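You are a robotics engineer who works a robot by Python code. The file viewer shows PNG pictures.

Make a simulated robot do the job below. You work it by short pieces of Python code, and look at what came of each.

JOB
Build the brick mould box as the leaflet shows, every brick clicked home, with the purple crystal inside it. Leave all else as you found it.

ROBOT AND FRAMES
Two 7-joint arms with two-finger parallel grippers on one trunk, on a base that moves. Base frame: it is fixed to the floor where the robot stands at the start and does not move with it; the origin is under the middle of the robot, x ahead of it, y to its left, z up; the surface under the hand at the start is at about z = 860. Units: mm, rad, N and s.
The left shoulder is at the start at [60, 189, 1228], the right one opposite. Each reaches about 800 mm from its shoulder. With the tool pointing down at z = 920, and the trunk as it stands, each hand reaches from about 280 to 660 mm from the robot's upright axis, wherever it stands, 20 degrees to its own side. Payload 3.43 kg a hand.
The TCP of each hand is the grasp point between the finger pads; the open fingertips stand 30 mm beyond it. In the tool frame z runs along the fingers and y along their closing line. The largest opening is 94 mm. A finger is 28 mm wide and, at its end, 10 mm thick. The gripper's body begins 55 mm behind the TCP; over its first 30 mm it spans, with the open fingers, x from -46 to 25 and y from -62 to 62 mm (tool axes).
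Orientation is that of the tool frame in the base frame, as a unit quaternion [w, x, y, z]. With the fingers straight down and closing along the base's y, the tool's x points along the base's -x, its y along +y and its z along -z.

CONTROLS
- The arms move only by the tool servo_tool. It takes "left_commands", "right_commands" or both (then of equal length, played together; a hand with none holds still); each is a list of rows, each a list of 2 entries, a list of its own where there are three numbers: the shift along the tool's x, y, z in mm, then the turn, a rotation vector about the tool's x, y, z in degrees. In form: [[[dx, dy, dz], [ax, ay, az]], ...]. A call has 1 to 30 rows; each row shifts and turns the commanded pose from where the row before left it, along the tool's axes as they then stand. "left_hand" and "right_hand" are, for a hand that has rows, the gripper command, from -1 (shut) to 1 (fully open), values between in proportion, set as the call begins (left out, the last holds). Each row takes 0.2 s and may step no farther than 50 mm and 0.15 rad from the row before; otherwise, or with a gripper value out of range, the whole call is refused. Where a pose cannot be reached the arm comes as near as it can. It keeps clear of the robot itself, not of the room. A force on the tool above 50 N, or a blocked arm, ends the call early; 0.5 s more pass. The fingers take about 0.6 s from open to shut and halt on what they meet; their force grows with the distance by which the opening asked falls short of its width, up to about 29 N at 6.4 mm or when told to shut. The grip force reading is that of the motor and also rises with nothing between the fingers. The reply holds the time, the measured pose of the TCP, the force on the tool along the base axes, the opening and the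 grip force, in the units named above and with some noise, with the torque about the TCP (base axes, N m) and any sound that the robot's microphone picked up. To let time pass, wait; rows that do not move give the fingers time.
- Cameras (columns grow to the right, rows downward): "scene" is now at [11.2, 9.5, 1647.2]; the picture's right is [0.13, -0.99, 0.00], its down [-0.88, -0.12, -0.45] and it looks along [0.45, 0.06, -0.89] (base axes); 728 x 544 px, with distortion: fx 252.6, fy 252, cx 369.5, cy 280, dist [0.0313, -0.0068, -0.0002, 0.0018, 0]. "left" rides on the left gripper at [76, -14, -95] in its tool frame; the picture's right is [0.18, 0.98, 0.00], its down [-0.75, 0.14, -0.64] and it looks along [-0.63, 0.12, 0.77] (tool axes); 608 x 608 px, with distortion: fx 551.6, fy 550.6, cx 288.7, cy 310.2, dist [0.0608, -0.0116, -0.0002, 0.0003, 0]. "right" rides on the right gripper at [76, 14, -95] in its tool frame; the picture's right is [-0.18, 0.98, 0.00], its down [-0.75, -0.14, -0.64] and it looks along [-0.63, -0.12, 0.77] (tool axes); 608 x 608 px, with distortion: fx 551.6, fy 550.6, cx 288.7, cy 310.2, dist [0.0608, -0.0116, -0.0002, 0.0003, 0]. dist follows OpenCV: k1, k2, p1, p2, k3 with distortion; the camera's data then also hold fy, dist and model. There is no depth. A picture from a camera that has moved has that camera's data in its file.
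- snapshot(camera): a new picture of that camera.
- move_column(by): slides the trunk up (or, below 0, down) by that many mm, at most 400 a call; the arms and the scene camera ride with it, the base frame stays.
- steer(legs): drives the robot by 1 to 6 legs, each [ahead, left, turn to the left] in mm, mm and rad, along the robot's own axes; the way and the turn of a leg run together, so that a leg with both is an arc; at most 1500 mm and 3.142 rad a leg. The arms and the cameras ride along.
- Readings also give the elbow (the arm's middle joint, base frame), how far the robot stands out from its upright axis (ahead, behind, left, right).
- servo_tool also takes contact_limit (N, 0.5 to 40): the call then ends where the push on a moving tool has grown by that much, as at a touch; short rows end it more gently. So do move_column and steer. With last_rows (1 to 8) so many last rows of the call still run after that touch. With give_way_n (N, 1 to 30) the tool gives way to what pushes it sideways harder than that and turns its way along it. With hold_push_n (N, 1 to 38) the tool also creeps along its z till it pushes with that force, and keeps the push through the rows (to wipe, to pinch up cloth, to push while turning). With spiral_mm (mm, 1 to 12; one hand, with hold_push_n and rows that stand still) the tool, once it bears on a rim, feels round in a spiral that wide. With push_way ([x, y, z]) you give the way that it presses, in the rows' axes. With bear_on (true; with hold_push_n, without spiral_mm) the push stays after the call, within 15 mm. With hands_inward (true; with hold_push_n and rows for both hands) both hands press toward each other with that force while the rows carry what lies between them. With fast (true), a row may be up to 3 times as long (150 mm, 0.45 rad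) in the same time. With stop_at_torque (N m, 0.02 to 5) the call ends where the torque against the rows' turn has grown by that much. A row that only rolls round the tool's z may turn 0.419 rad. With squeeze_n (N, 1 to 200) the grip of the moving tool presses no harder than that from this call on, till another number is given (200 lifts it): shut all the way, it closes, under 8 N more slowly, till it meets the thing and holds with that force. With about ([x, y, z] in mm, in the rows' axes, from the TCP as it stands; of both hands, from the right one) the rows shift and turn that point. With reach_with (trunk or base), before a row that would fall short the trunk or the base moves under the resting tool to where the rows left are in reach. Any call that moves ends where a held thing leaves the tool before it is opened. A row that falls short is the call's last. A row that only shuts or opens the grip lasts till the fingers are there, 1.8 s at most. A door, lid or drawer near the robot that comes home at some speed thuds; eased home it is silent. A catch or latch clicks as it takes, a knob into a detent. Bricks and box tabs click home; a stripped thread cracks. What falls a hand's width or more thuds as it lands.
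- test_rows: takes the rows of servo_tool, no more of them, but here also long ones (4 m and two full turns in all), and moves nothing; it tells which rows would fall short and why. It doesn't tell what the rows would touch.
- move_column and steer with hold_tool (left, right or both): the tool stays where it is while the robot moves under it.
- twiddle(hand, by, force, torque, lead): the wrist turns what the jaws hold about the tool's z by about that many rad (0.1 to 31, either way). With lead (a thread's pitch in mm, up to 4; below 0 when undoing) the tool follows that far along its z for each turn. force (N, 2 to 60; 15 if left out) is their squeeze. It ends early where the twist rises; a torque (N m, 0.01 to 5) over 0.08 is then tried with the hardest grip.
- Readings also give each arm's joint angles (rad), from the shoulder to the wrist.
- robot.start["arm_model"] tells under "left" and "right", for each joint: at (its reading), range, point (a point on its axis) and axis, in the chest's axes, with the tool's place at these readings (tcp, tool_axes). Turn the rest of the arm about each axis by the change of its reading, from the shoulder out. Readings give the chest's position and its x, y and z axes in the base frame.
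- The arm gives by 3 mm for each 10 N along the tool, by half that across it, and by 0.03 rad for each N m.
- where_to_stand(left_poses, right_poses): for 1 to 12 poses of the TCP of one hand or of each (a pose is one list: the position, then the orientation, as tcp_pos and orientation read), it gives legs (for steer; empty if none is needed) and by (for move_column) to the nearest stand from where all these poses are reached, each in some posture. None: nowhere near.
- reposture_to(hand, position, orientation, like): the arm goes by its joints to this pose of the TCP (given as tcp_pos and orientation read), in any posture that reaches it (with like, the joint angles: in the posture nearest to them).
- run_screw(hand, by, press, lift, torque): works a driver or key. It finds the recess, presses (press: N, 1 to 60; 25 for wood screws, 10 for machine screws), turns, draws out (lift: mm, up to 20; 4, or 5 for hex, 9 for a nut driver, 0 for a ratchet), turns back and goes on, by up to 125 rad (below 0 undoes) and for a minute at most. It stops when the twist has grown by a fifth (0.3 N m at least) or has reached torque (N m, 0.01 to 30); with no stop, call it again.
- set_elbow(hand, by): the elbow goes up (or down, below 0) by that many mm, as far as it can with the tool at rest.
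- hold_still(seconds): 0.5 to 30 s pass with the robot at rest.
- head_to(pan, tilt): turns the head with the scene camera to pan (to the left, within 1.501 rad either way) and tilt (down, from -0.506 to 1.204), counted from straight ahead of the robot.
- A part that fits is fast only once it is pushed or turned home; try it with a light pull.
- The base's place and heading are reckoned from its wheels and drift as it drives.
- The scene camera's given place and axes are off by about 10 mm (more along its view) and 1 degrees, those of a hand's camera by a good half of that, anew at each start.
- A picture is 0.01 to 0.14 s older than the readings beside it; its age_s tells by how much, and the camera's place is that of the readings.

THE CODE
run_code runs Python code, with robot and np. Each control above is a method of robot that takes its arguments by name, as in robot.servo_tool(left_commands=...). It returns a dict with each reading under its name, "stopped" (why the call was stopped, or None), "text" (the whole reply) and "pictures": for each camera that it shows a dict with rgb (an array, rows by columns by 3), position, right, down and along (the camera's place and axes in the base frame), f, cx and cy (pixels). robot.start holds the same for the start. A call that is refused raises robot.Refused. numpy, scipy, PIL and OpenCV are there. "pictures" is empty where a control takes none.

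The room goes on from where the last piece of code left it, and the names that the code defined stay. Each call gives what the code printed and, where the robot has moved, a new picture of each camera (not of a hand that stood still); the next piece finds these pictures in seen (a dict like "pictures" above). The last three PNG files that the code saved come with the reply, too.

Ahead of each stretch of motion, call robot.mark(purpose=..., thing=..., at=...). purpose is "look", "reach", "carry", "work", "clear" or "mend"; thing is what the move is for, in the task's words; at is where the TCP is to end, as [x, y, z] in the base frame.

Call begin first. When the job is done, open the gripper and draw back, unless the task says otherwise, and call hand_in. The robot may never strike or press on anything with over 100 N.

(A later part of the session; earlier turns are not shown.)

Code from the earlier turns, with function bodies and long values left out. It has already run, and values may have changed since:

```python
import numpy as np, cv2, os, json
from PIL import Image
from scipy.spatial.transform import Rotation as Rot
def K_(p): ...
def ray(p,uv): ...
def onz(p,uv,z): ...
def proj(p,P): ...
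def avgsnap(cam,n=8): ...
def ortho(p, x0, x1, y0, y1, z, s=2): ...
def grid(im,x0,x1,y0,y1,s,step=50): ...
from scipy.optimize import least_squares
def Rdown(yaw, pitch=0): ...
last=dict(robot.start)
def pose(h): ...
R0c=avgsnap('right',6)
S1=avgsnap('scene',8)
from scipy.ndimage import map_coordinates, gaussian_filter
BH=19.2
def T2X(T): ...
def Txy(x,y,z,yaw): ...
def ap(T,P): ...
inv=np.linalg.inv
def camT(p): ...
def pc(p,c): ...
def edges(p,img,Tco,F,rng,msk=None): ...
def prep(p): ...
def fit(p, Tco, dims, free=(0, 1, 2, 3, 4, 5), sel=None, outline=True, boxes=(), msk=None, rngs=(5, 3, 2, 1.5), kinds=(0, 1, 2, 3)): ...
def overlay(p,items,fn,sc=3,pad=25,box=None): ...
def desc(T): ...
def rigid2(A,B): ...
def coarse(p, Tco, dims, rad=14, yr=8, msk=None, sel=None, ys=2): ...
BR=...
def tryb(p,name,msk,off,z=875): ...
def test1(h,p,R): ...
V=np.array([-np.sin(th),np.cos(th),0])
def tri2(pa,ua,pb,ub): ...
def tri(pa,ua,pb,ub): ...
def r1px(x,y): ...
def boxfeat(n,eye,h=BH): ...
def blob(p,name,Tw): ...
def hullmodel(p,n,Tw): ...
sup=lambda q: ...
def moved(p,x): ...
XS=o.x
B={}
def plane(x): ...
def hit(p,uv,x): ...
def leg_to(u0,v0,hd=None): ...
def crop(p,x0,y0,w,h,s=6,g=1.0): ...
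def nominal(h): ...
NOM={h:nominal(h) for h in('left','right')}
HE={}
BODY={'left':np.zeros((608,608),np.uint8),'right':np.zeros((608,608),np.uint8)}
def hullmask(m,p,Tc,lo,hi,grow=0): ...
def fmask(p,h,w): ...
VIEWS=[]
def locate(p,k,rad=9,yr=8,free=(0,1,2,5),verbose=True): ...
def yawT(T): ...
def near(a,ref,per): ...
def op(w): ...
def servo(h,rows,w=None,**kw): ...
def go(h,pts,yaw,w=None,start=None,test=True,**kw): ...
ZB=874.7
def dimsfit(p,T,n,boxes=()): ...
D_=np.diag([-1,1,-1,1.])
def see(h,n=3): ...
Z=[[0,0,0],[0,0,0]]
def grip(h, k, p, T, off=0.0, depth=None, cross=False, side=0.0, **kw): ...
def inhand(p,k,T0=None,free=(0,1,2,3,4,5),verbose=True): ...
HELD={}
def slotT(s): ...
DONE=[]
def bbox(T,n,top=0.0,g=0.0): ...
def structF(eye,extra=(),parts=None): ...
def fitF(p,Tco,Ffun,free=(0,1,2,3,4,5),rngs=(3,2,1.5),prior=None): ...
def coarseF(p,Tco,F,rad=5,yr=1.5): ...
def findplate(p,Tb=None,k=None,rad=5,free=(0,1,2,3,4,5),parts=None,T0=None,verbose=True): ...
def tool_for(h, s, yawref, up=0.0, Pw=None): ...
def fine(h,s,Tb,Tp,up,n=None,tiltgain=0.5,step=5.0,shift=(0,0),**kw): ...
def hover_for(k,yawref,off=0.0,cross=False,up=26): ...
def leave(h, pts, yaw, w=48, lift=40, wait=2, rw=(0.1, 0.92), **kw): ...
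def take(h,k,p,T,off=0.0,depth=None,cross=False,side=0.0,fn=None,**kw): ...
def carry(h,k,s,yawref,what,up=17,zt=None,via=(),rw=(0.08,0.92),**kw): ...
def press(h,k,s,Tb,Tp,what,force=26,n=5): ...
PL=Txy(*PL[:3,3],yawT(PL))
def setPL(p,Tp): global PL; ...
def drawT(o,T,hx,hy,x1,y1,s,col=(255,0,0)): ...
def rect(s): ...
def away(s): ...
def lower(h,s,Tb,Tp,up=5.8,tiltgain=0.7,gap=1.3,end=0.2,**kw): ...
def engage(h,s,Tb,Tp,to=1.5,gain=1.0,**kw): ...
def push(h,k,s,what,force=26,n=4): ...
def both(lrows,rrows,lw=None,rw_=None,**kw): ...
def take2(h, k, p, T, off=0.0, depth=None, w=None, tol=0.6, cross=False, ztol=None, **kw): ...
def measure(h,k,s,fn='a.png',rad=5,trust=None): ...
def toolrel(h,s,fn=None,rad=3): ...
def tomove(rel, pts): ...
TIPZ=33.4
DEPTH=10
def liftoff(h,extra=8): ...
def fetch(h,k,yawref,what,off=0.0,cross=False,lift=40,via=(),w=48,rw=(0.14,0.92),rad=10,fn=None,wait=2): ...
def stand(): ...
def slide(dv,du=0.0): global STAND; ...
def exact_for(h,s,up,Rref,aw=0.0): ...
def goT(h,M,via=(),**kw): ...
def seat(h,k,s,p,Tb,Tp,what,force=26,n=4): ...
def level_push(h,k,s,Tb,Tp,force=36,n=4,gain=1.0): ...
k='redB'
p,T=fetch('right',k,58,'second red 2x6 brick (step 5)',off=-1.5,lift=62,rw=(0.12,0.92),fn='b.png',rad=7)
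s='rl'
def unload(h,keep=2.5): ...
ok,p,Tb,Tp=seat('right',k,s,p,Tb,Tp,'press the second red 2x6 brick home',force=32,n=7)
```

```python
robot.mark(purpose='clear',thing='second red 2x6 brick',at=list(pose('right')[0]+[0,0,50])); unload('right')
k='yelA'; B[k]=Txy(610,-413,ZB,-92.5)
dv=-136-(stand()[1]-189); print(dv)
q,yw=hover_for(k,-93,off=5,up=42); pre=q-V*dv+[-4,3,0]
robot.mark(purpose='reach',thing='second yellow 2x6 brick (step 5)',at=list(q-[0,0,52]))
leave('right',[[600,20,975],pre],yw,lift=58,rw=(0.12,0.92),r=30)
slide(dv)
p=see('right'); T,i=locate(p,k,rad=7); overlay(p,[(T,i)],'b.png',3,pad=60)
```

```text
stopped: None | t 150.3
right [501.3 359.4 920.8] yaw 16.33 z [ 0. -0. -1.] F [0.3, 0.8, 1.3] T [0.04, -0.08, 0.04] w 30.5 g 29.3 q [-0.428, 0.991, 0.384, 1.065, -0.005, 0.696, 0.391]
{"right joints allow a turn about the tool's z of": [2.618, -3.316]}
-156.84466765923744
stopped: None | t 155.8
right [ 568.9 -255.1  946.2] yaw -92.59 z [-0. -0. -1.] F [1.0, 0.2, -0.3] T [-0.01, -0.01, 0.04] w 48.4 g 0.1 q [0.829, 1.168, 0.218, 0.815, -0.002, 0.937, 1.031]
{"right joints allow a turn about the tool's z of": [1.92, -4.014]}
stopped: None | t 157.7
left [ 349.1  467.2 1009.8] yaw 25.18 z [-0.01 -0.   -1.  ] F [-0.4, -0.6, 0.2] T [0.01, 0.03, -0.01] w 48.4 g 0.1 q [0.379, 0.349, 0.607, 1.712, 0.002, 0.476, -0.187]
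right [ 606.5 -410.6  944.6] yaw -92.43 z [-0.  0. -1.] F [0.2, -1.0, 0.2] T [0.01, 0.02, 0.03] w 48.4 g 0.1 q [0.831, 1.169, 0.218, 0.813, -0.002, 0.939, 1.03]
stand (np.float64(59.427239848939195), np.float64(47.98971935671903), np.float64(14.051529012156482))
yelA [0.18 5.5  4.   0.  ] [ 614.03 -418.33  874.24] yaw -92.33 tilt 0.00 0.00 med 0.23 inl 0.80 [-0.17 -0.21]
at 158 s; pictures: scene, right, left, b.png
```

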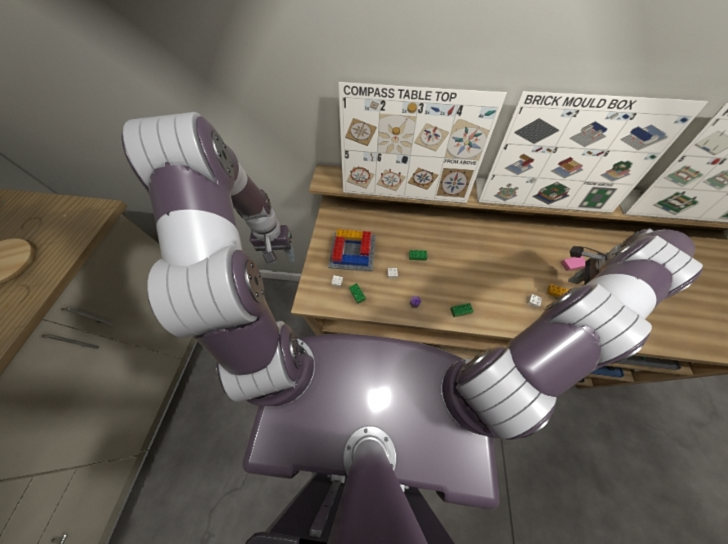

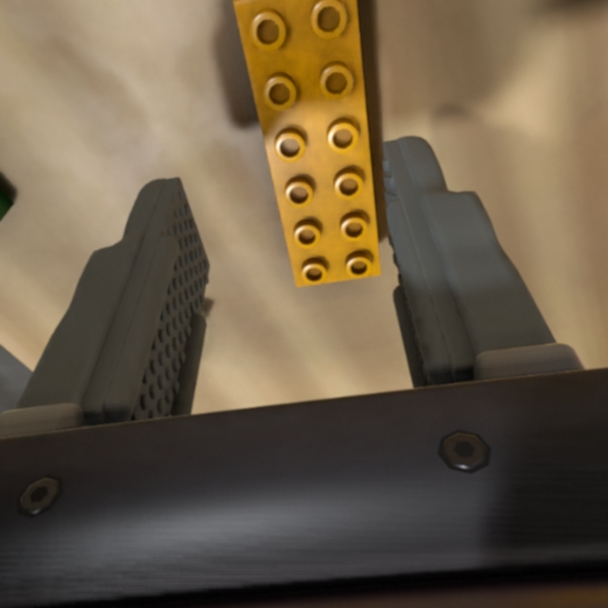

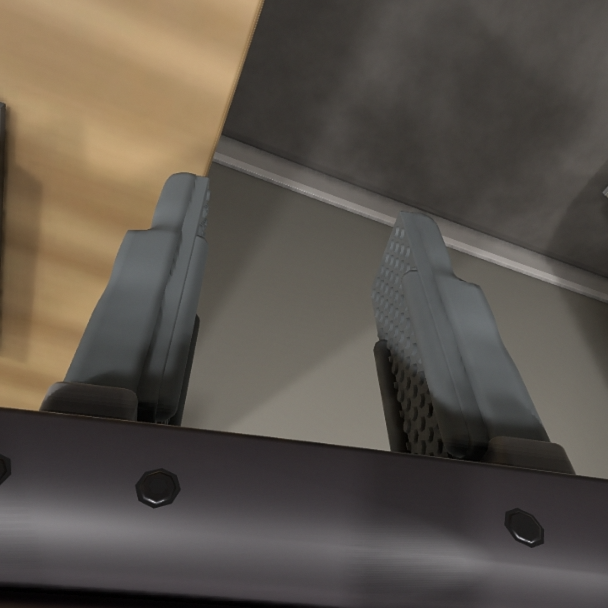

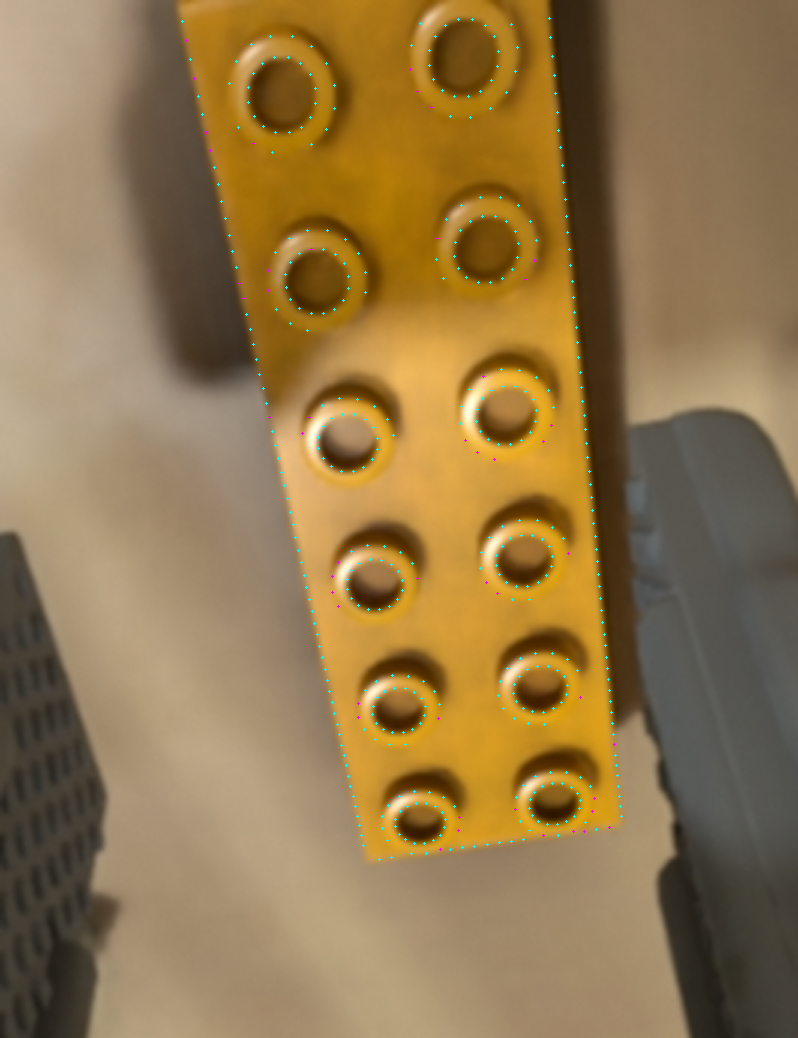

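```python
take('right',k,p,T,off=5,w=None) if False else None
Tw=p['Tc']@T; yw=yawT(Tw); tgt=Tw[:3,3]+[0,0,30-DEPTH]+Rdown(yw).apply([5.5,0,0])+[-1,0,0]
go('right',[tgt+[0,0,24],tgt],yw,vmax=18,r=12,w=52)
servo('right',[Z],w=0)
HELD['right']=D_@Txy(5.5,0,-(30-DEPTH),0)
p=see('right'); T,i=inhand(p,k); HELD['right']=HE['right']@T
assert 2.5<(D_@HELD['right'])[0,3]<9
s='yf'; p,Tb,Tp,rel=carry('right',k,s,-74,'second yellow 2x6 brick to the front wall (step 5)',up=29,via=[[560,-100,968]])
```

```text
stopped: None | t 159.0
right [ 615.2 -411.4  896.1] yaw -92.59 z [-0.  0. -1.] F [0.1, -0.2, -0.1] T [0.01, 0.04, 0.03] w 51.8 g 0.0 q [0.827, 1.37, 0.159, 0.663, 0.0, 0.951, 1.033]
{"right joints allow a turn about the tool's z of": [1.92, -4.014]}
stopped: None | t 159.9
right [ 615.3 -411.8  896.1] yaw -92.59 z [ 0. -0. -1.] F [-0.2, 0.1, 0.1] T [0.01, 0.02, 0.02] w 30.5 g 29.0 q [0.827, 1.361, 0.166, 0.67, 0.002, 0.939, 1.031]
{'left_mean force': [-0.3, -0.07, 0.11], 'right_mean force': [-0.05, 0.1, 0.31], "right joints allow a turn about the tool's z of": [1.92, -4.014]}
in hand yelA [  6.34  -0.23 -20.15] yaw -0.24 tilt 0.04 0.05 med 0.27 inl 0.64 N 411
stopped: None | t 164.8
right [480.7 293.  951.2] yaw -73.33 z [ 0.  0. -1.] F [0.2, 0.5, -0.6] T [0.0, -0.01, -0.02] w 30.5 g 28.7 q [-0.63, 1.004, 0.333, 0.984, 0.0, 0.817, 2.155]
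{"right joints allow a turn about the tool's z of": [0.698, -5.061]}
in hand yelA [  6.45  -0.22 -20.27] yaw -0.26 tilt 0.01 0.18 med 0.28 inl 0.59 N 391
plate [ 0.2 -4.5 -3.5  0. ] [526.17 312.21 862.61] yaw 16.06 tilt 0.33 0.13 med 0.24 inl 0.91 N 459
brick from its seat (slot axes): [ 3.81  1.56 29.66] yaw 0.36 tilt 0.12 -0.51
at 165 s; pictures: scene, right, left, a.png
```

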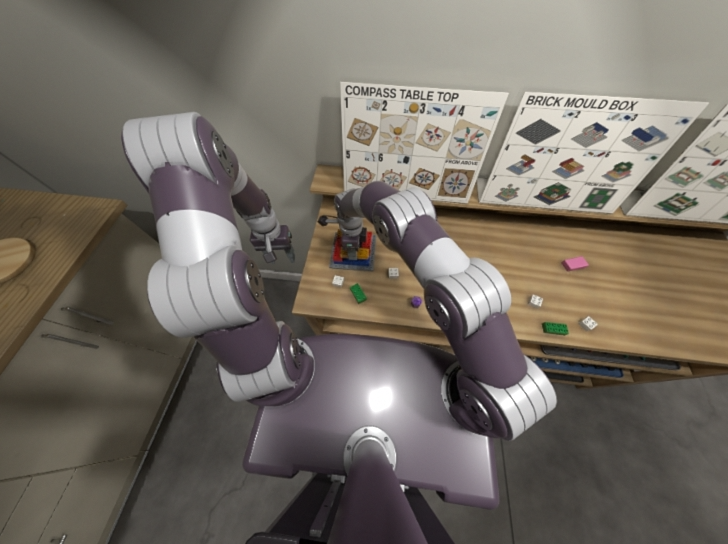

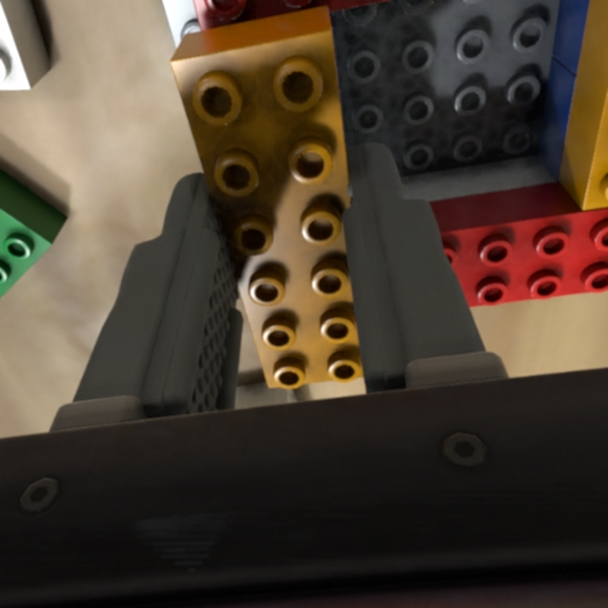

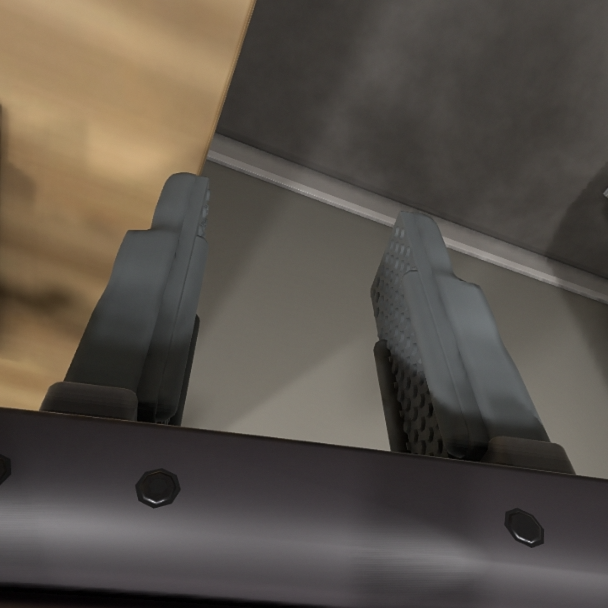

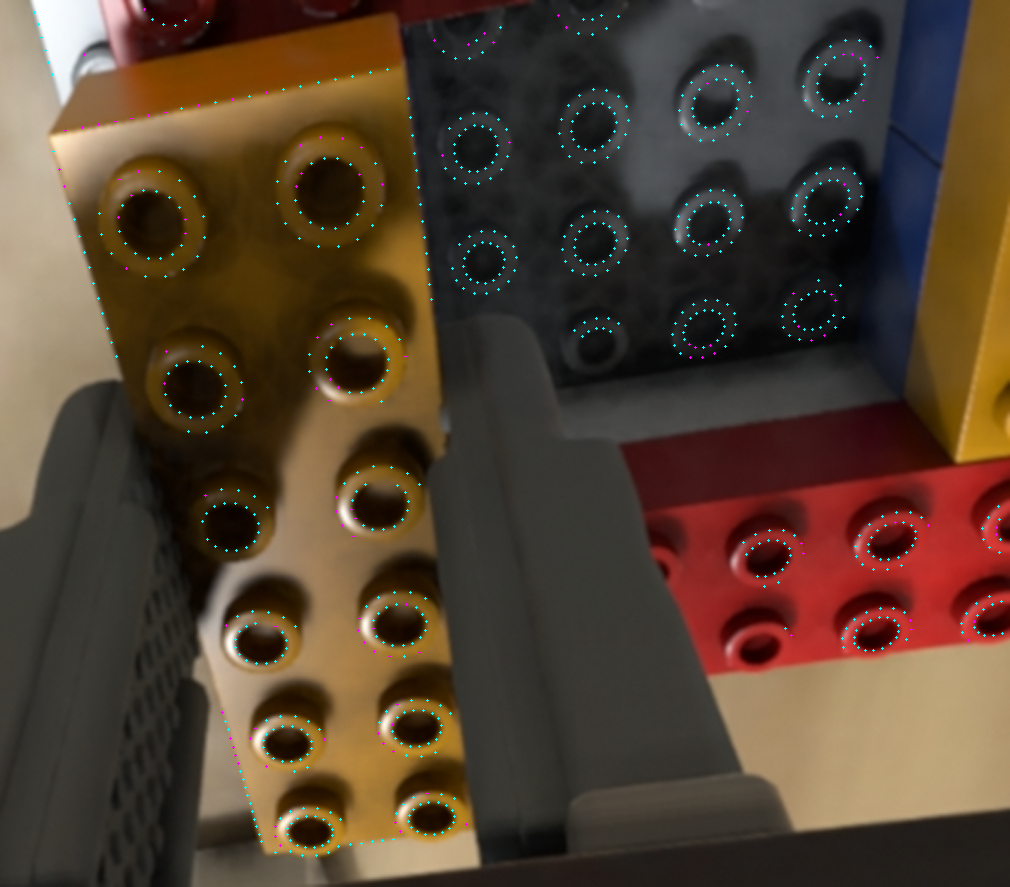

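```python
ok,p,Tb,Tp=seat('right',k,s,p,Tb,Tp,'press the second yellow 2x6 brick home',force=32,n=7)
```

```text
stopped: None | t 166.5
right [483.8 291.  929.9] yaw -73.33 z [-0.01 -0.01 -1.  ] F [-0.1, 0.7, 0.7] T [0.02, 0.03, -0.03] w 30.5 g 29.1 q [-0.623, 1.065, 0.33, 0.948, 0.003, 0.806, 2.143]
{"right joints allow a turn about the tool's z of": [0.873, -5.061]}
in hand yelA [  6.39  -0.21 -20.21] yaw -0.24 tilt 0.04 0.14 med 0.29 inl 0.59 N 392
plate [0.19 1.   0.5  0.  ] [526.83 313.47 863.34] yaw 15.88 tilt 0.30 0.21 med 0.22 inl 0.88 N 400
brick from its seat (slot axes): [-0.14  0.06  7.78] yaw 0.55 tilt 0.35 0.00
stopped: None | t 167.5
right [484.5 292.3 925.2] yaw -73.74 z [-0.01 -0.   -1.  ] F [-1.7, -0.5, 4.5] T [0.08, 0.09, -0.02] w 30.5 g 29.4 q [-0.621, 1.08, 0.325, 0.935, 0.005, 0.808, 2.154]
{"right joints allow a turn about the tool's z of": [0.698, -5.061]}
in hand yelA [  6.41  -0.22 -20.22] yaw -0.24 tilt 0.04 0.16 med 0.29 inl 0.60 N 387
plate [0.18 1.5  2.   0.  ] [527.41 314.67 862.78] yaw 16.12 tilt 0.05 0.22 med 0.25 inl 0.90 N 419
brick from its seat (slot axes): [ 0.15 -0.15  3.83] yaw -0.10 tilt 0.28 0.30
stopped: None | t 169.1
right [484.  291.9 921. ] yaw -73.90 z [-0. -0. -1.] F [-3.0, -4.8, 32.6] T [-0.14, 0.06, -0.06] w 30.5 g 29.1 q [-0.621, 1.101, 0.319, 0.918, 0.002, 0.806, 2.155]
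{'left_mean force': [-0.04, -0.04, -0.03], 'right_mean force': [-2.33, -2.18, 24.25], "right joints allow a turn about the tool's z of": [0.698, -5.061]}
in hand yelA [  6.12  -0.16 -19.51] yaw -0.15 tilt -0.38 0.16 med 0.28 inl 0.57 N 387
plate [0.18 1.   2.   0.  ] [527.22 314.13 861.81] yaw 16.03 tilt 0.07 0.24 med 0.26 inl 0.90 N 408
brick from its seat (slot axes): [ 0.58 -0.1   1.29] yaw -0.08 tilt 0.69 -0.14
NOT SEATED None
at 169 s; pictures: scene, right
```

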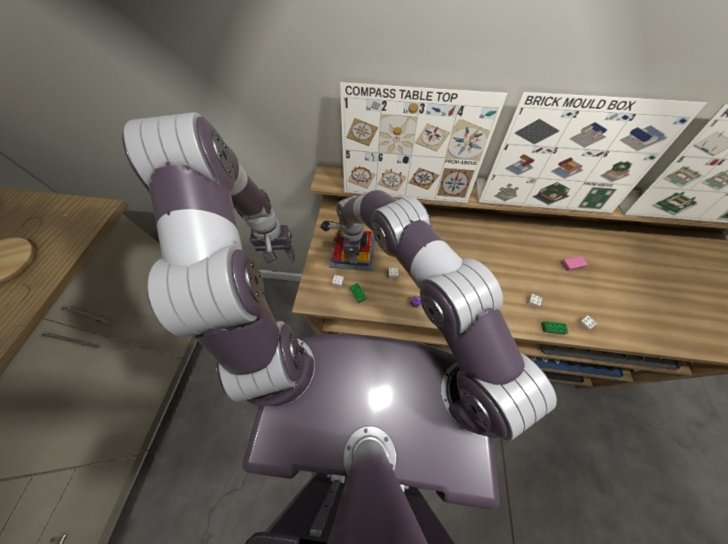

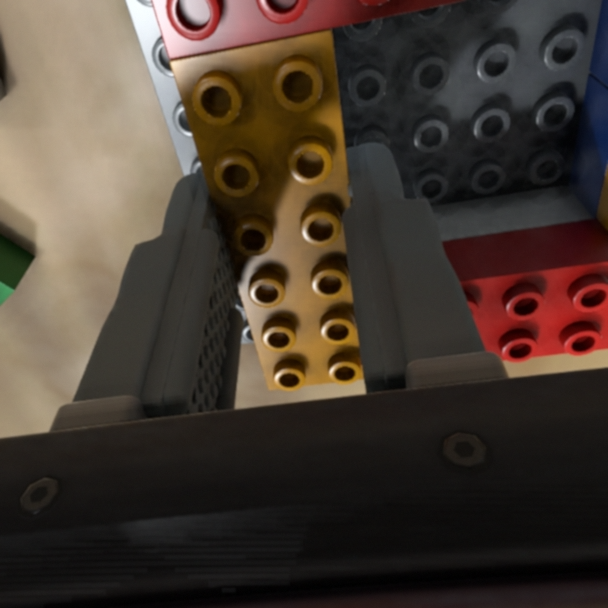

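```python
HELD['right']=HE['right']@Tb
ok,p,Tb,Tp=level_push('right',k,s,Tb,Tp,force=34,n=4,gain=1.8)
```

```text
level by [ 0.24  1.24 -0.  ]
stopped: None | t 170.1
right [484.  290.3 921.1] yaw -73.99 z [-0.01  0.02 -1.  ] F [-3.0, -3.8, 32.8] T [-0.31, -0.06, -0.02] w 30.5 g 28.9 q [-0.613, 1.094, 0.326, 0.925, 0.03, 0.789, 2.128]
{'left_mean force': [-0.05, -0.25, 0.35], 'right_mean force': [-3.07, -3.83, 32.64], "right joints allow a turn about the tool's z of": [0.873, -5.061], 'heard': 'click'}
in hand yelA [  6.29  -0.21 -19.46] yaw -0.10 tilt -0.99 0.04 med 0.30 inl 0.56 N 381
plate [0.19 1.   0.5  0.  ] [526.96 313.21 862.78] yaw 15.96 tilt 0.04 0.30 med 0.27 inl 0.88 N 421
brick from its seat (slot axes): [ 0.12 -0.08  0.37] yaw -0.04 tilt 0.02 0.15
SEATED click
at 170 s; pictures: scene
```

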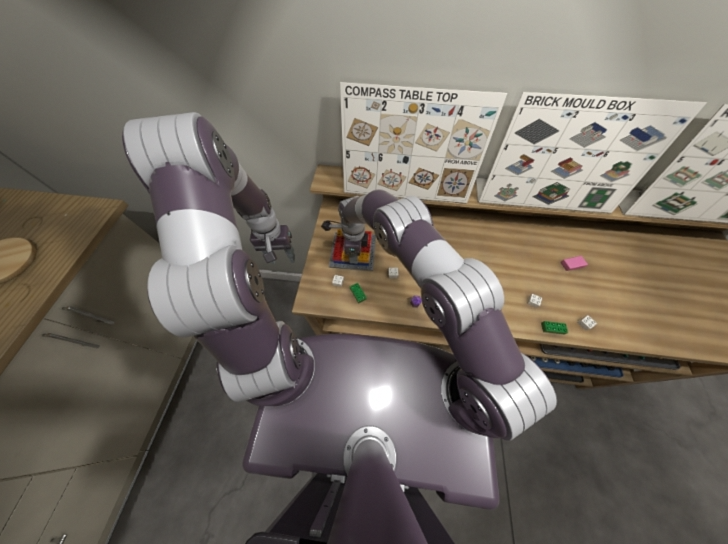

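```python
CR=np.array([408,38,872.])
ims=[]
for j,v in enumerate(VIEWS):
    c=ap(inv(v['Tc']),[CR])
    if c[0,2]>50:
        u=pc(v,c)[0]
        if (u>-20).all() and (u<630).all() and abs(c[0,0]/c[0,2])<0.8 and abs(c[0,1]/c[0,2])<0.8: print(j,v['h'],u,v['m'][int(np.clip(u[1],0,607)),int(np.clip(u[0],0,607))]); ims.append(j)
v=VIEWS[ims[0]]
Sx=avgsnap('scene',8)
Image.fromarray(np.hstack([crop(v,488,215,120,170,5,.7),crop(R0c,488,10,120,170,5,.7),np.vstack([crop(Sx,400,285,34,34,12,.8),crop(S1,357,265,34,34,12,.8),np.zeros((34,408,3),np.uint8)])])).save('a.png')
```

```text
10 left [593.18 304.4 ] 0
11 left [618.92 386.91] 0
38 right [114.25 560.76] 1
39 right [101.87 590.15] 1
40 right [104.99 604.65] 1
41 right [102.76 605.87] 1
42 right [102.76 605.87] 1
43 right [106.91 543.51] 1
44 right [100.57 550.85] 1
45 right [ 97.15 556.13] 1
55 right [ 49.25 519.49] 1
56 right [ -7.79 575.84] 1
69 right [122.5  526.35] 1
70 right [108.73 556.73] 1
71 right [108.84 567.15] 1
72 right [107.77 576.91] 1
73 right [106.85 585.41] 1
at 170 s; pictures: a.png
```

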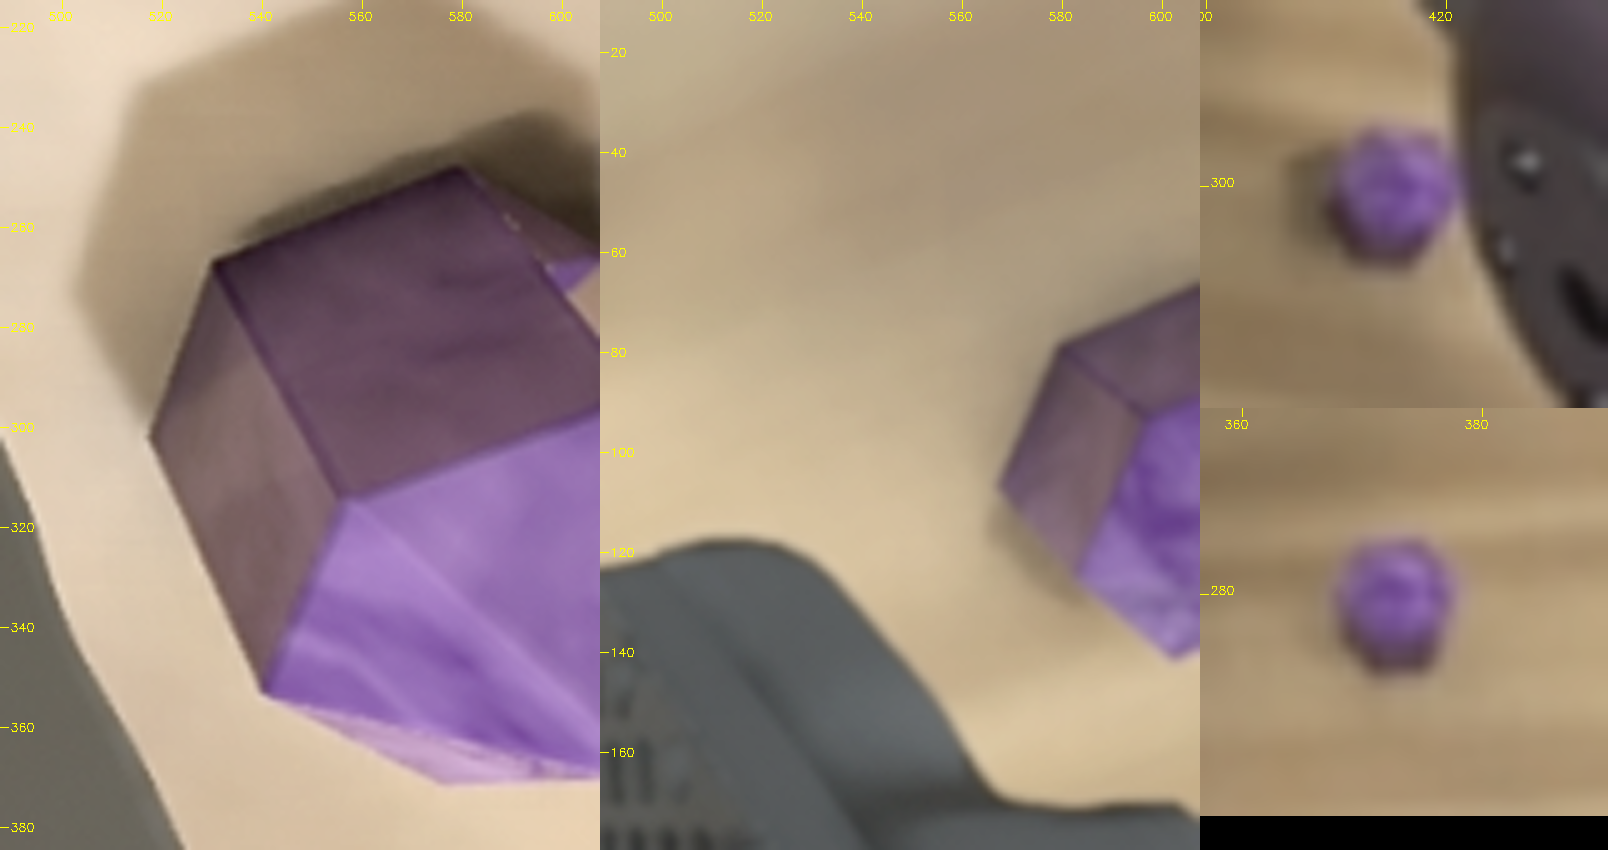

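```python
def cam(v): return dict(v,position=v['Tc'][:3,3],right=v['Tc'][:3,0],down=v['Tc'][:3,1],along=v['Tc'][:3,2])
v=cam(VIEWS[10]); ZTAB=ZB+0.5-BH
bot=onz(v,[[579,248],[530.5,267],[517.5,302]],ZTAB); print(bot,np.linalg.norm(np.diff(bot,axis=0),axis=1))
for u,b in zip([[556.5,314],[540.5,353]],bot[1:]):
    dd=ray(v,[u])[0]; t=((b-v['position'])[:2]@dd[:2])/(dd[:2]@dd[:2]); print(v['position']+t*dd)
r0=cam(dict(R0c,Tc=camT(R0c)@inv(NOM['right'])@HE['right']))
b2=onz(r0,[[579.5,79],[568,106.5]],ZTAB); print(b2,np.linalg.norm(b2[0]-b2[1]))
for u,b in zip([[596,93],[583,125]],b2):
    dd=ray(r0,[u])[0]; t=((b-r0['position'])[:2]@dd[:2])/(dd[:2]@dd[:2]); print(r0['position']+t*dd)
e=bot[1]-bot[0]; print('side dir',np.degrees(np.arctan2(e[1],e[0]))); e=bot[2]-bot[1]; print(np.degrees(np.arctan2(e[1],e[0]))); e=b2[1]-b2[0]; print(np.degrees(np.arctan2(e[1],e[0])))
print('centre',bot[0]+bot[2]-bot[1])
```

```text
[[415.13  49.48 856.  ]
 [398.8   53.86 856.  ]
 [386.9   42.09 856.  ]] [16.91 16.74]
[398.35  53.92 882.72]
[385.94  42.28 883.94]
[[394.31  25.95 856.  ]
 [409.92  21.82 856.  ]] 16.153198807999
[394.33  25.93 880.05]
[410.81  20.84 882.59]
side dir 164.97015175401586
-135.28866022468637
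-14.800954755917077
centre [403.23  37.7  856.  ]
at 170 s; pictures: none, as the robot has not moved
```

```python
vc=[v for v in VIEWS if v['h']=='right' and v['w']<1][0]
for u in[[327,165],[331,211],[345,214],[236,228],[213,234],[365,365],[183,385]]:
    n=cv2.undistortPoints(np.array([[u]],float),K_(vc),vc['dist']).ravel(); dd=HE['right'][:3,:3]@np.r_[n,1]; o=HE['right'][:3,3]; print(u,o+dd*(12.5-o[0])/dd[0])
robot.mark(purpose='clear',thing='second yellow 2x6 brick',at=list(pose('right')[0]+[0,0,50])); unload('right')
q=np.array([403,37.7,945]); yw=-15
robot.mark(purpose='reach',thing='the purple crystal',at=[403,37.7,906])
leave('right',[q+[0,0,25],q],yw,lift=52,rw=(0.15,0.92),w=46)
p=see('right')
```

```text
[327, 165] [12.5  11.25 25.11]
[331, 211] [12.5  11.15  4.36]
[345, 214] [12.5  13.83  2.37]
[236, 228] [12.5  -8.4   3.46]
[213, 234] [ 12.5  -13.13   2.48]
[365, 365] [ 12.5   13.77 -39.15]
[183, 385] [ 12.5  -12.8  -38.78]
stopped: None | t 170.8
right [484.7 290.9 920.2] yaw -73.75 z [-0.02  0.02 -1.  ] F [1.1, 1.7, 2.7] T [-0.21, -0.28, 0.06] w 30.5 g 28.8 q [-0.611, 1.072, 0.34, 0.948, 0.033, 0.775, 2.122]
{"right joints allow a turn about the tool's z of": [0.873, -5.061]}
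stopped: None | t 174.1
right [403.3  37.1 941.8] yaw -15.29 z [-0.01 -0.   -1.  ] F [0.4, -0.5, 0.9] T [0.0, -0.03, -0.02] w 45.6 g 0.0 q [-0.264, 0.346, 0.813, 1.819, 0.009, 0.169, 0.766]
{"right joints allow a turn about the tool's z of": [2.269, -3.665]}
at 174 s; pictures: scene, right
```

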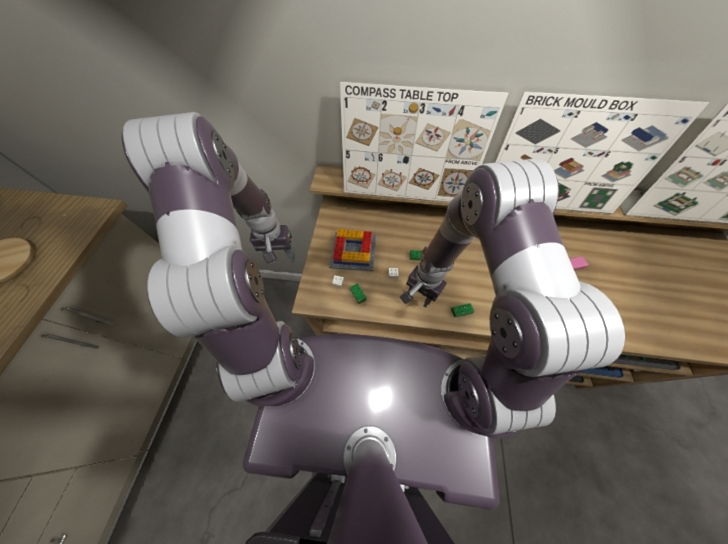

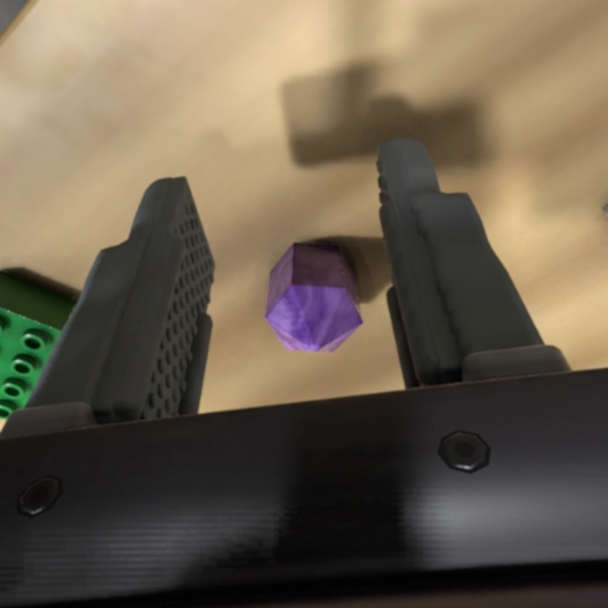

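```python
v=cam(p)
print(onz(v,[[293,243],[335,246],[271,270]],ZTAB))
Image.fromarray(crop(p,240,225,150,145,7,.7)).save('a.png')
```

```text
[[444.94  17.88 856.  ]
 [453.05  31.94 856.  ]
 [452.73   4.46 856.  ]]
at 174 s; pictures: a.png
```

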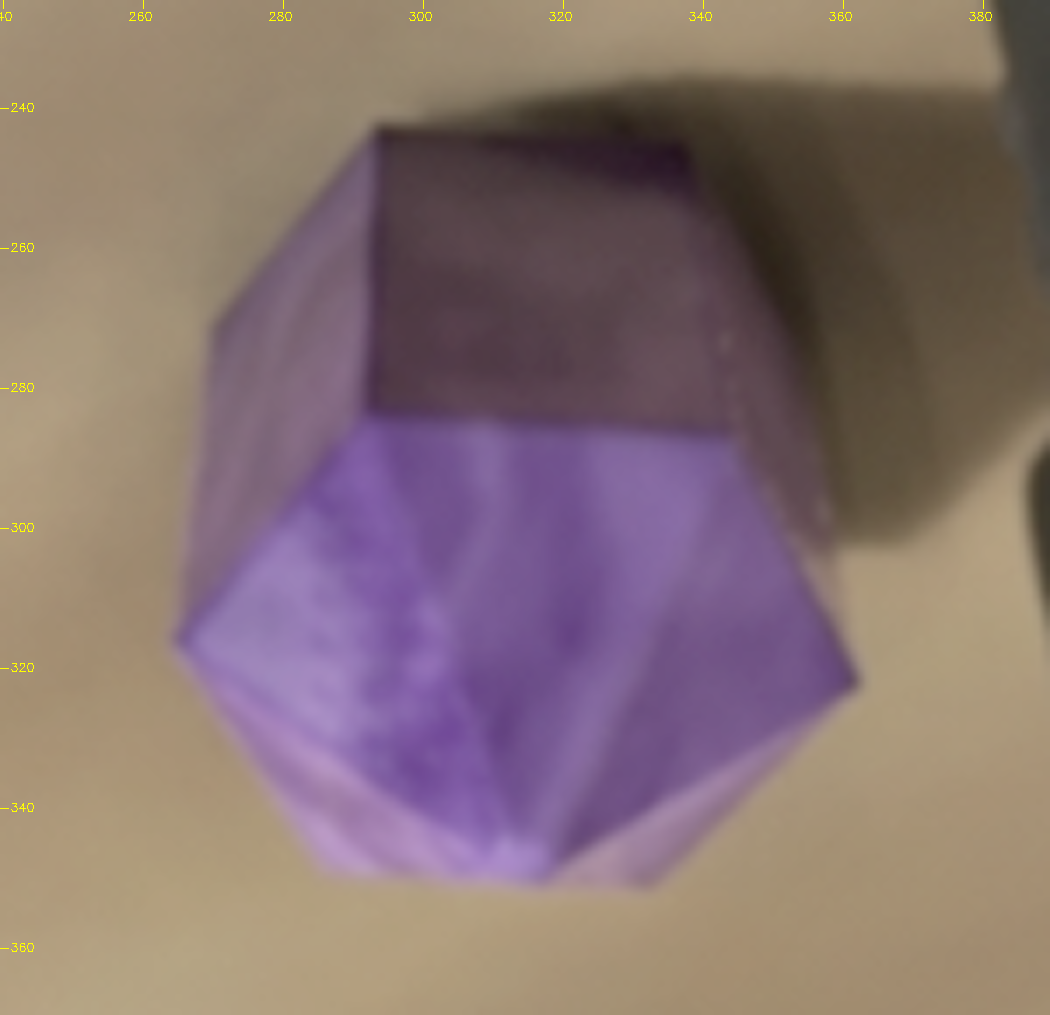

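```python
def hexp(x,idx):
    cx,cy,a,r,h=x[:5]; return np.array([[cx+r*np.cos(np.radians(a+60*j)),cy+r*np.sin(np.radians(a+60*j)),ZTAB+t*h] for j,t in idx])
idx=[(0,0),(-1,0),(1,0),(0,1),(-1,1),(1,1),(-2,1),(3,1),(2,1)]
px=np.array([[293.3,242.5],[337.5,245.5],[270,271],[292,284],[344,287],[265,316],[362.5,322.5],[333,351],[286.5,349]])
o=least_squares(lambda x:np.r_[(proj(v,hexp(x,idx))-px).ravel(),(proj(v,[[x[0],x[1],ZTAB+x[5]]])-[314,348]).ravel()],[461,18,180,16.7,27,39]); CRX=o.x; print(o.x,np.abs(o.fun).max())
Sx=moved(avgsnap('scene',6),XS); o_=grid(ortho(Sx,300,700,-520,420,870,1.6),300,700,-520,420,1.6)
for kk in['sqA','sqB','greenA','greenB','greenC','greenD','sqC','sqD']: drawT(o_,B[kk],BR[kk][3]*8,16,700,420,1.6)
drawT(o_,PL,80,80,700,420,1.6); Image.fromarray(o_).save('a.png')
```

```text
[462.06  18.35 180.44  17.63  27.23  42.33] 1.5115950359054295
at 174 s; pictures: a.png
```

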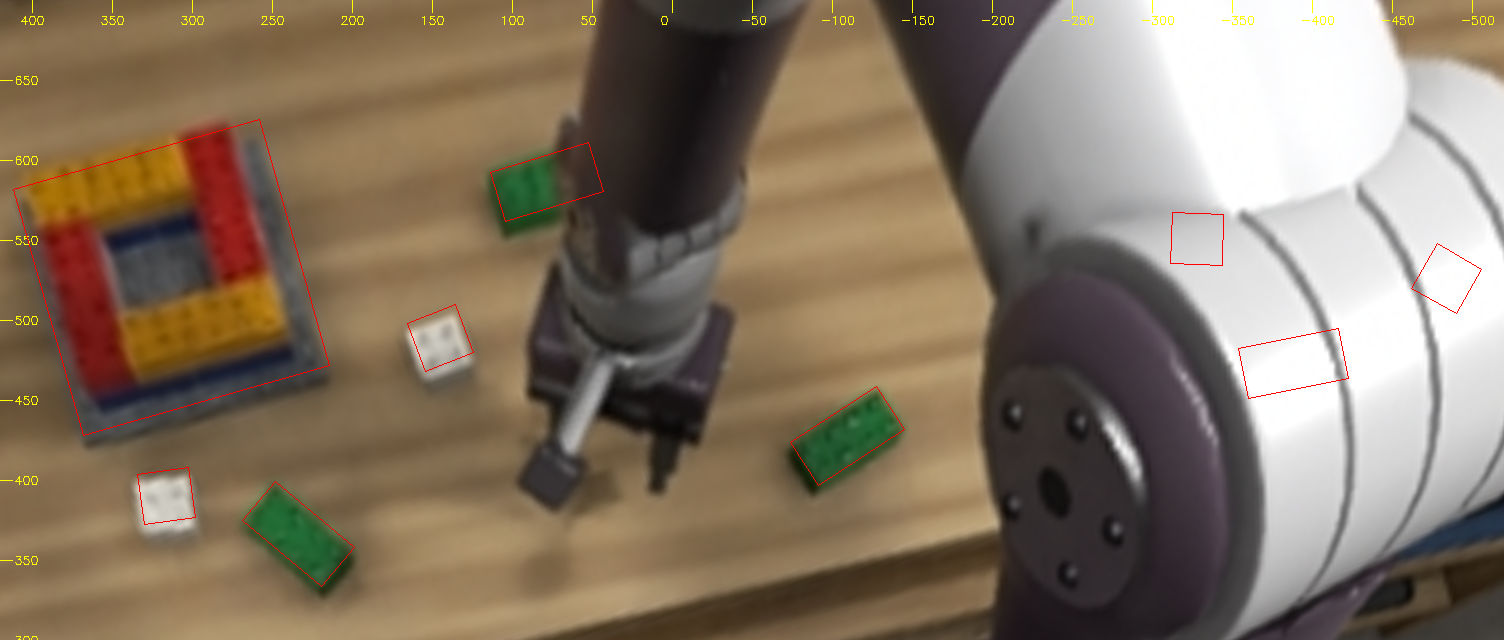

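```python
def cryfit(p,x0,fn=None,zb=None,freez=False):
    v=cam(p); im=p['rgb'].astype(float); m=((im[...,2]>im[...,1]+3)&(im[...,0]>im[...,1]+6)).astype(np.uint8); m[BODY[p['h']]>0]=0
    m=cv2.morphologyEx(m,cv2.MORPH_OPEN,np.ones((3,3),np.uint8))
    zb=ZTAB if zb is None else zb
    def model(x):
        a=np.radians(x[2]+60*np.arange(6)); r=np.c_[x[0]+CRX[3]*np.cos(a),x[1]+CRX[3]*np.sin(a)]; z=zb+(x[3] if freez else 0)
        return np.vstack([np.c_[r,np.full(6,z)],np.c_[r,np.full(6,z+CRX[4])],[[x[0],x[1],z+CRX[5]]]])
    nl,lab,stt,cen=cv2.connectedComponentsWithStats(m); j=1+stt[1:,4].argmax()
    hl=cv2.convexHull(np.argwhere(lab==j)[:,::-1].astype(np.int32))[:,0].astype(float)
    o=least_squares(lambda x:np.r_[sup(proj(v,model(x)))-sup(hl),x[3]*0.01],list(x0)+[0],loss='soft_l1',f_scale=1)
    print('crystal',o.x,np.abs(o.fun).mean().round(2))
    if fn:
        a=cv2.resize(p['rgb'],None,fx=2,fy=2)
        for u in proj(v,model(o.x)): cv2.circle(a,tuple((u*2).round().astype(int)),3,(0,255,0),-1)
        Image.fromarray(a[:860]).save(fn)
    return o.x
q=np.array([CRX[0]-1,CRX[1],938])
robot.mark(purpose='reach',thing='the purple crystal',at=[CRX[0],CRX[1],904.5])
go('right',[q+[-15,5,6],q],CRX[2]-180,vmax=22)
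p=see('right'); cx=cryfit(p,CRX[:3],'a.png')
```

```text
stopped: None | t 175.6
right [458.8  18.  939.3] yaw 0.57 z [ 0. -0. -1.] F [0.9, 0.3, -0.1] T [-0.03, 0.02, 0.04] w 45.6 g 0.0 q [-0.134, 0.447, 0.749, 1.679, -0.003, 0.264, 0.374]
{"right joints allow a turn about the tool's z of": [2.618, -3.316]}
crystal [477.7   12.76 180.6    0.  ] 6.07
at 176 s; pictures: scene, right, a.png
```

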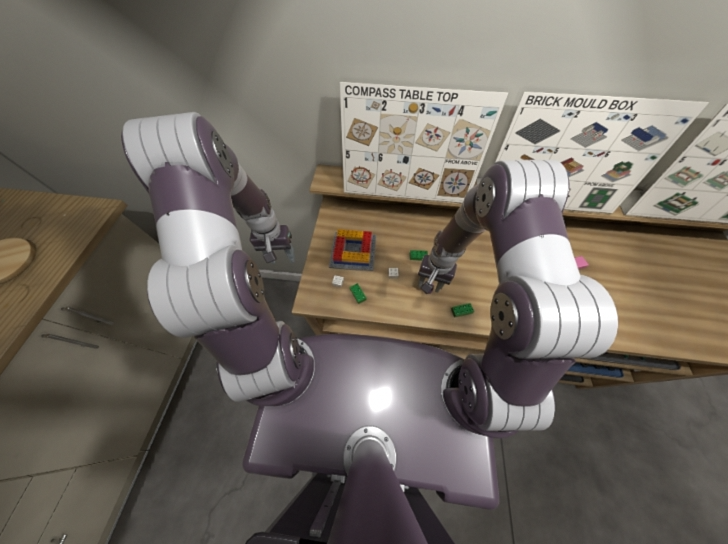

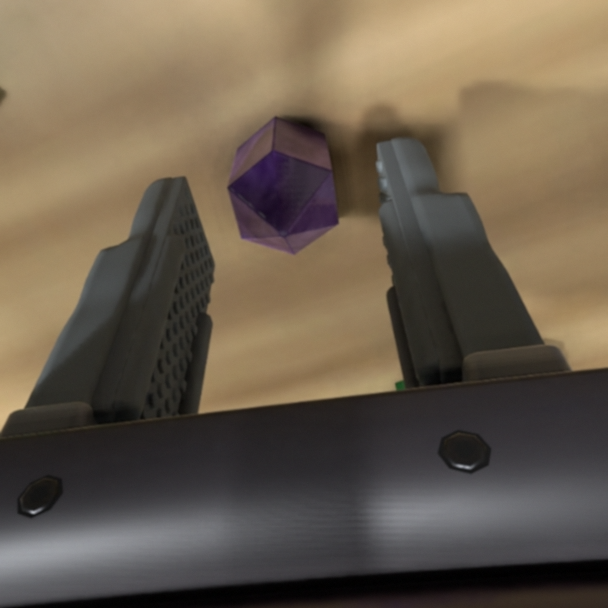

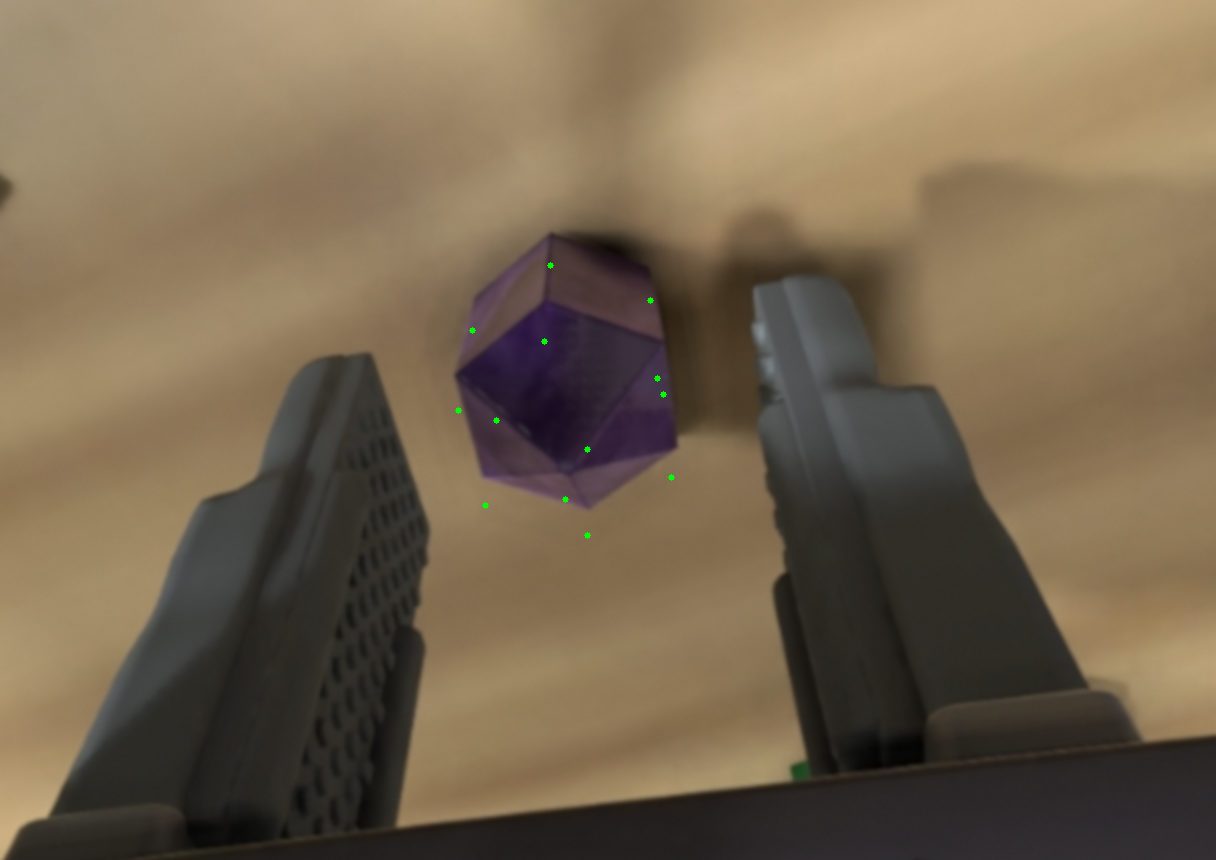

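```python
v=cam(p)
idx=[(0,0),(-1,0),(1,0),(0,1),(-1,1),(1,1),(-2,1),(3,1),(2,1)]
px=np.array([[276.5,116.5],[325,134],[237,149],[274,151],[331.5,170.5],[228,187.5],[339,223.5],[294.5,254.5],[241.5,238.5]])
o=least_squares(lambda x:np.r_[(proj(v,hexp(x,idx))-px).ravel(),(proj(v,[[x[0],x[1],ZTAB+x[5]]])-[285,235]).ravel()],CRX); print(o.x,np.abs(o.fun).max()); CR2=o.x
Image.fromarray(crop(p,210,105,150,160,6,.7)).save('a.png')
```

```text
[472.42  14.12 180.41  17.82  26.89  43.15] 2.4164893046702787
at 176 s; pictures: a.png
```

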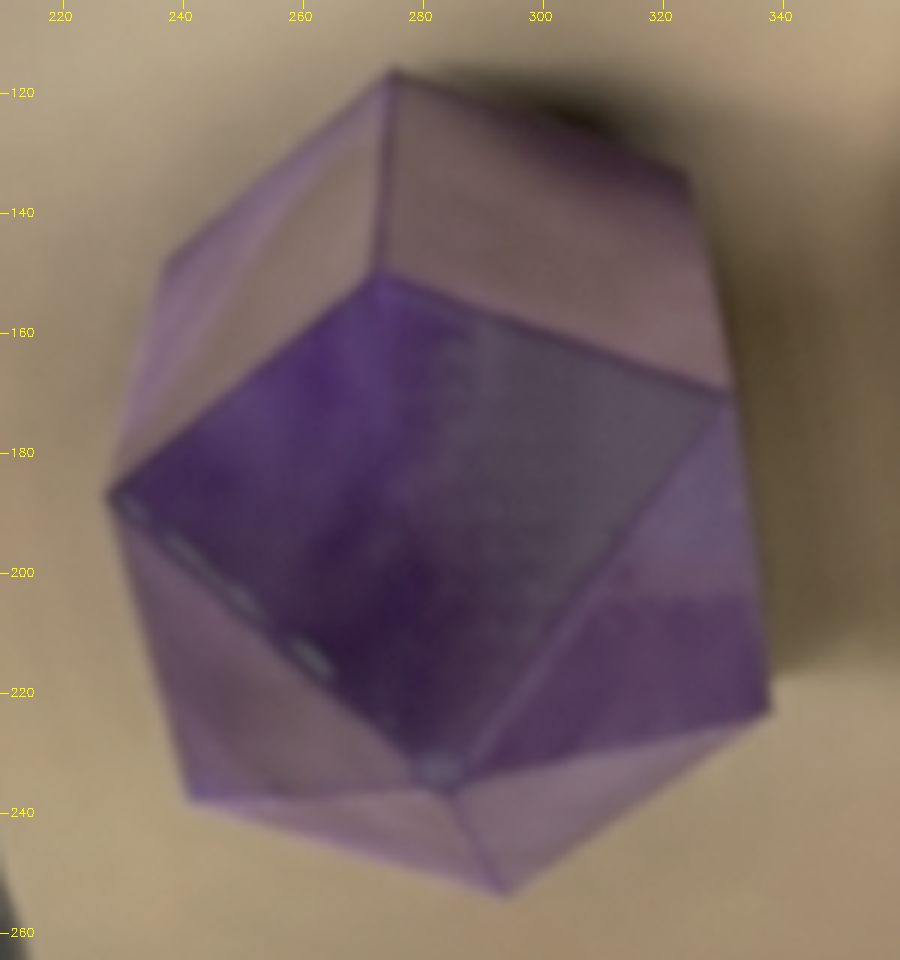

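```python
p2=see('right'); dif=np.abs(gaussian_filter(p2['rgb'].astype(float).mean(2),1)-gaussian_filter(p['rgb'].astype(float).mean(2),1))[100:270,210:360]; print('change',dif.mean(),dif.max())
assert dif.max()<12
tgt=np.array([CR2[0]-1,CR2[1],ZTAB+15+TIPZ]); yw=CR2[2]-180
robot.mark(purpose='reach',thing='the purple crystal',at=list(tgt))
go('right',[tgt+[0,0,24],tgt],yw,vmax=14,r=10,w=50,contact_limit=6)
p=see('right')
v=cam(p); a=cv2.resize(p['rgb'],None,fx=2,fy=2)
for u in proj(v,hexp(CR2,idx)): cv2.circle(a,tuple((u*2).round().astype(int)),3,(0,255,0),-1)
Image.fromarray(a[:860]).save('a.png')
```

```text
change 6.637381237086454 11.34241224734339
stopped: None | t 177.8
right [471.5  15.6 904.6] yaw -0.00 z [ 0.    0.01 -1.  ] F [-0.2, 0.4, 0.0] T [-0.05, -0.01, 0.02] w 50.5 g 0.0 q [-0.108, 0.569, 0.757, 1.587, 0.028, 0.223, 0.325]
{"right joints allow a turn about the tool's z of": [2.618, -3.316]}
at 178 s; pictures: scene, right, a.png
```

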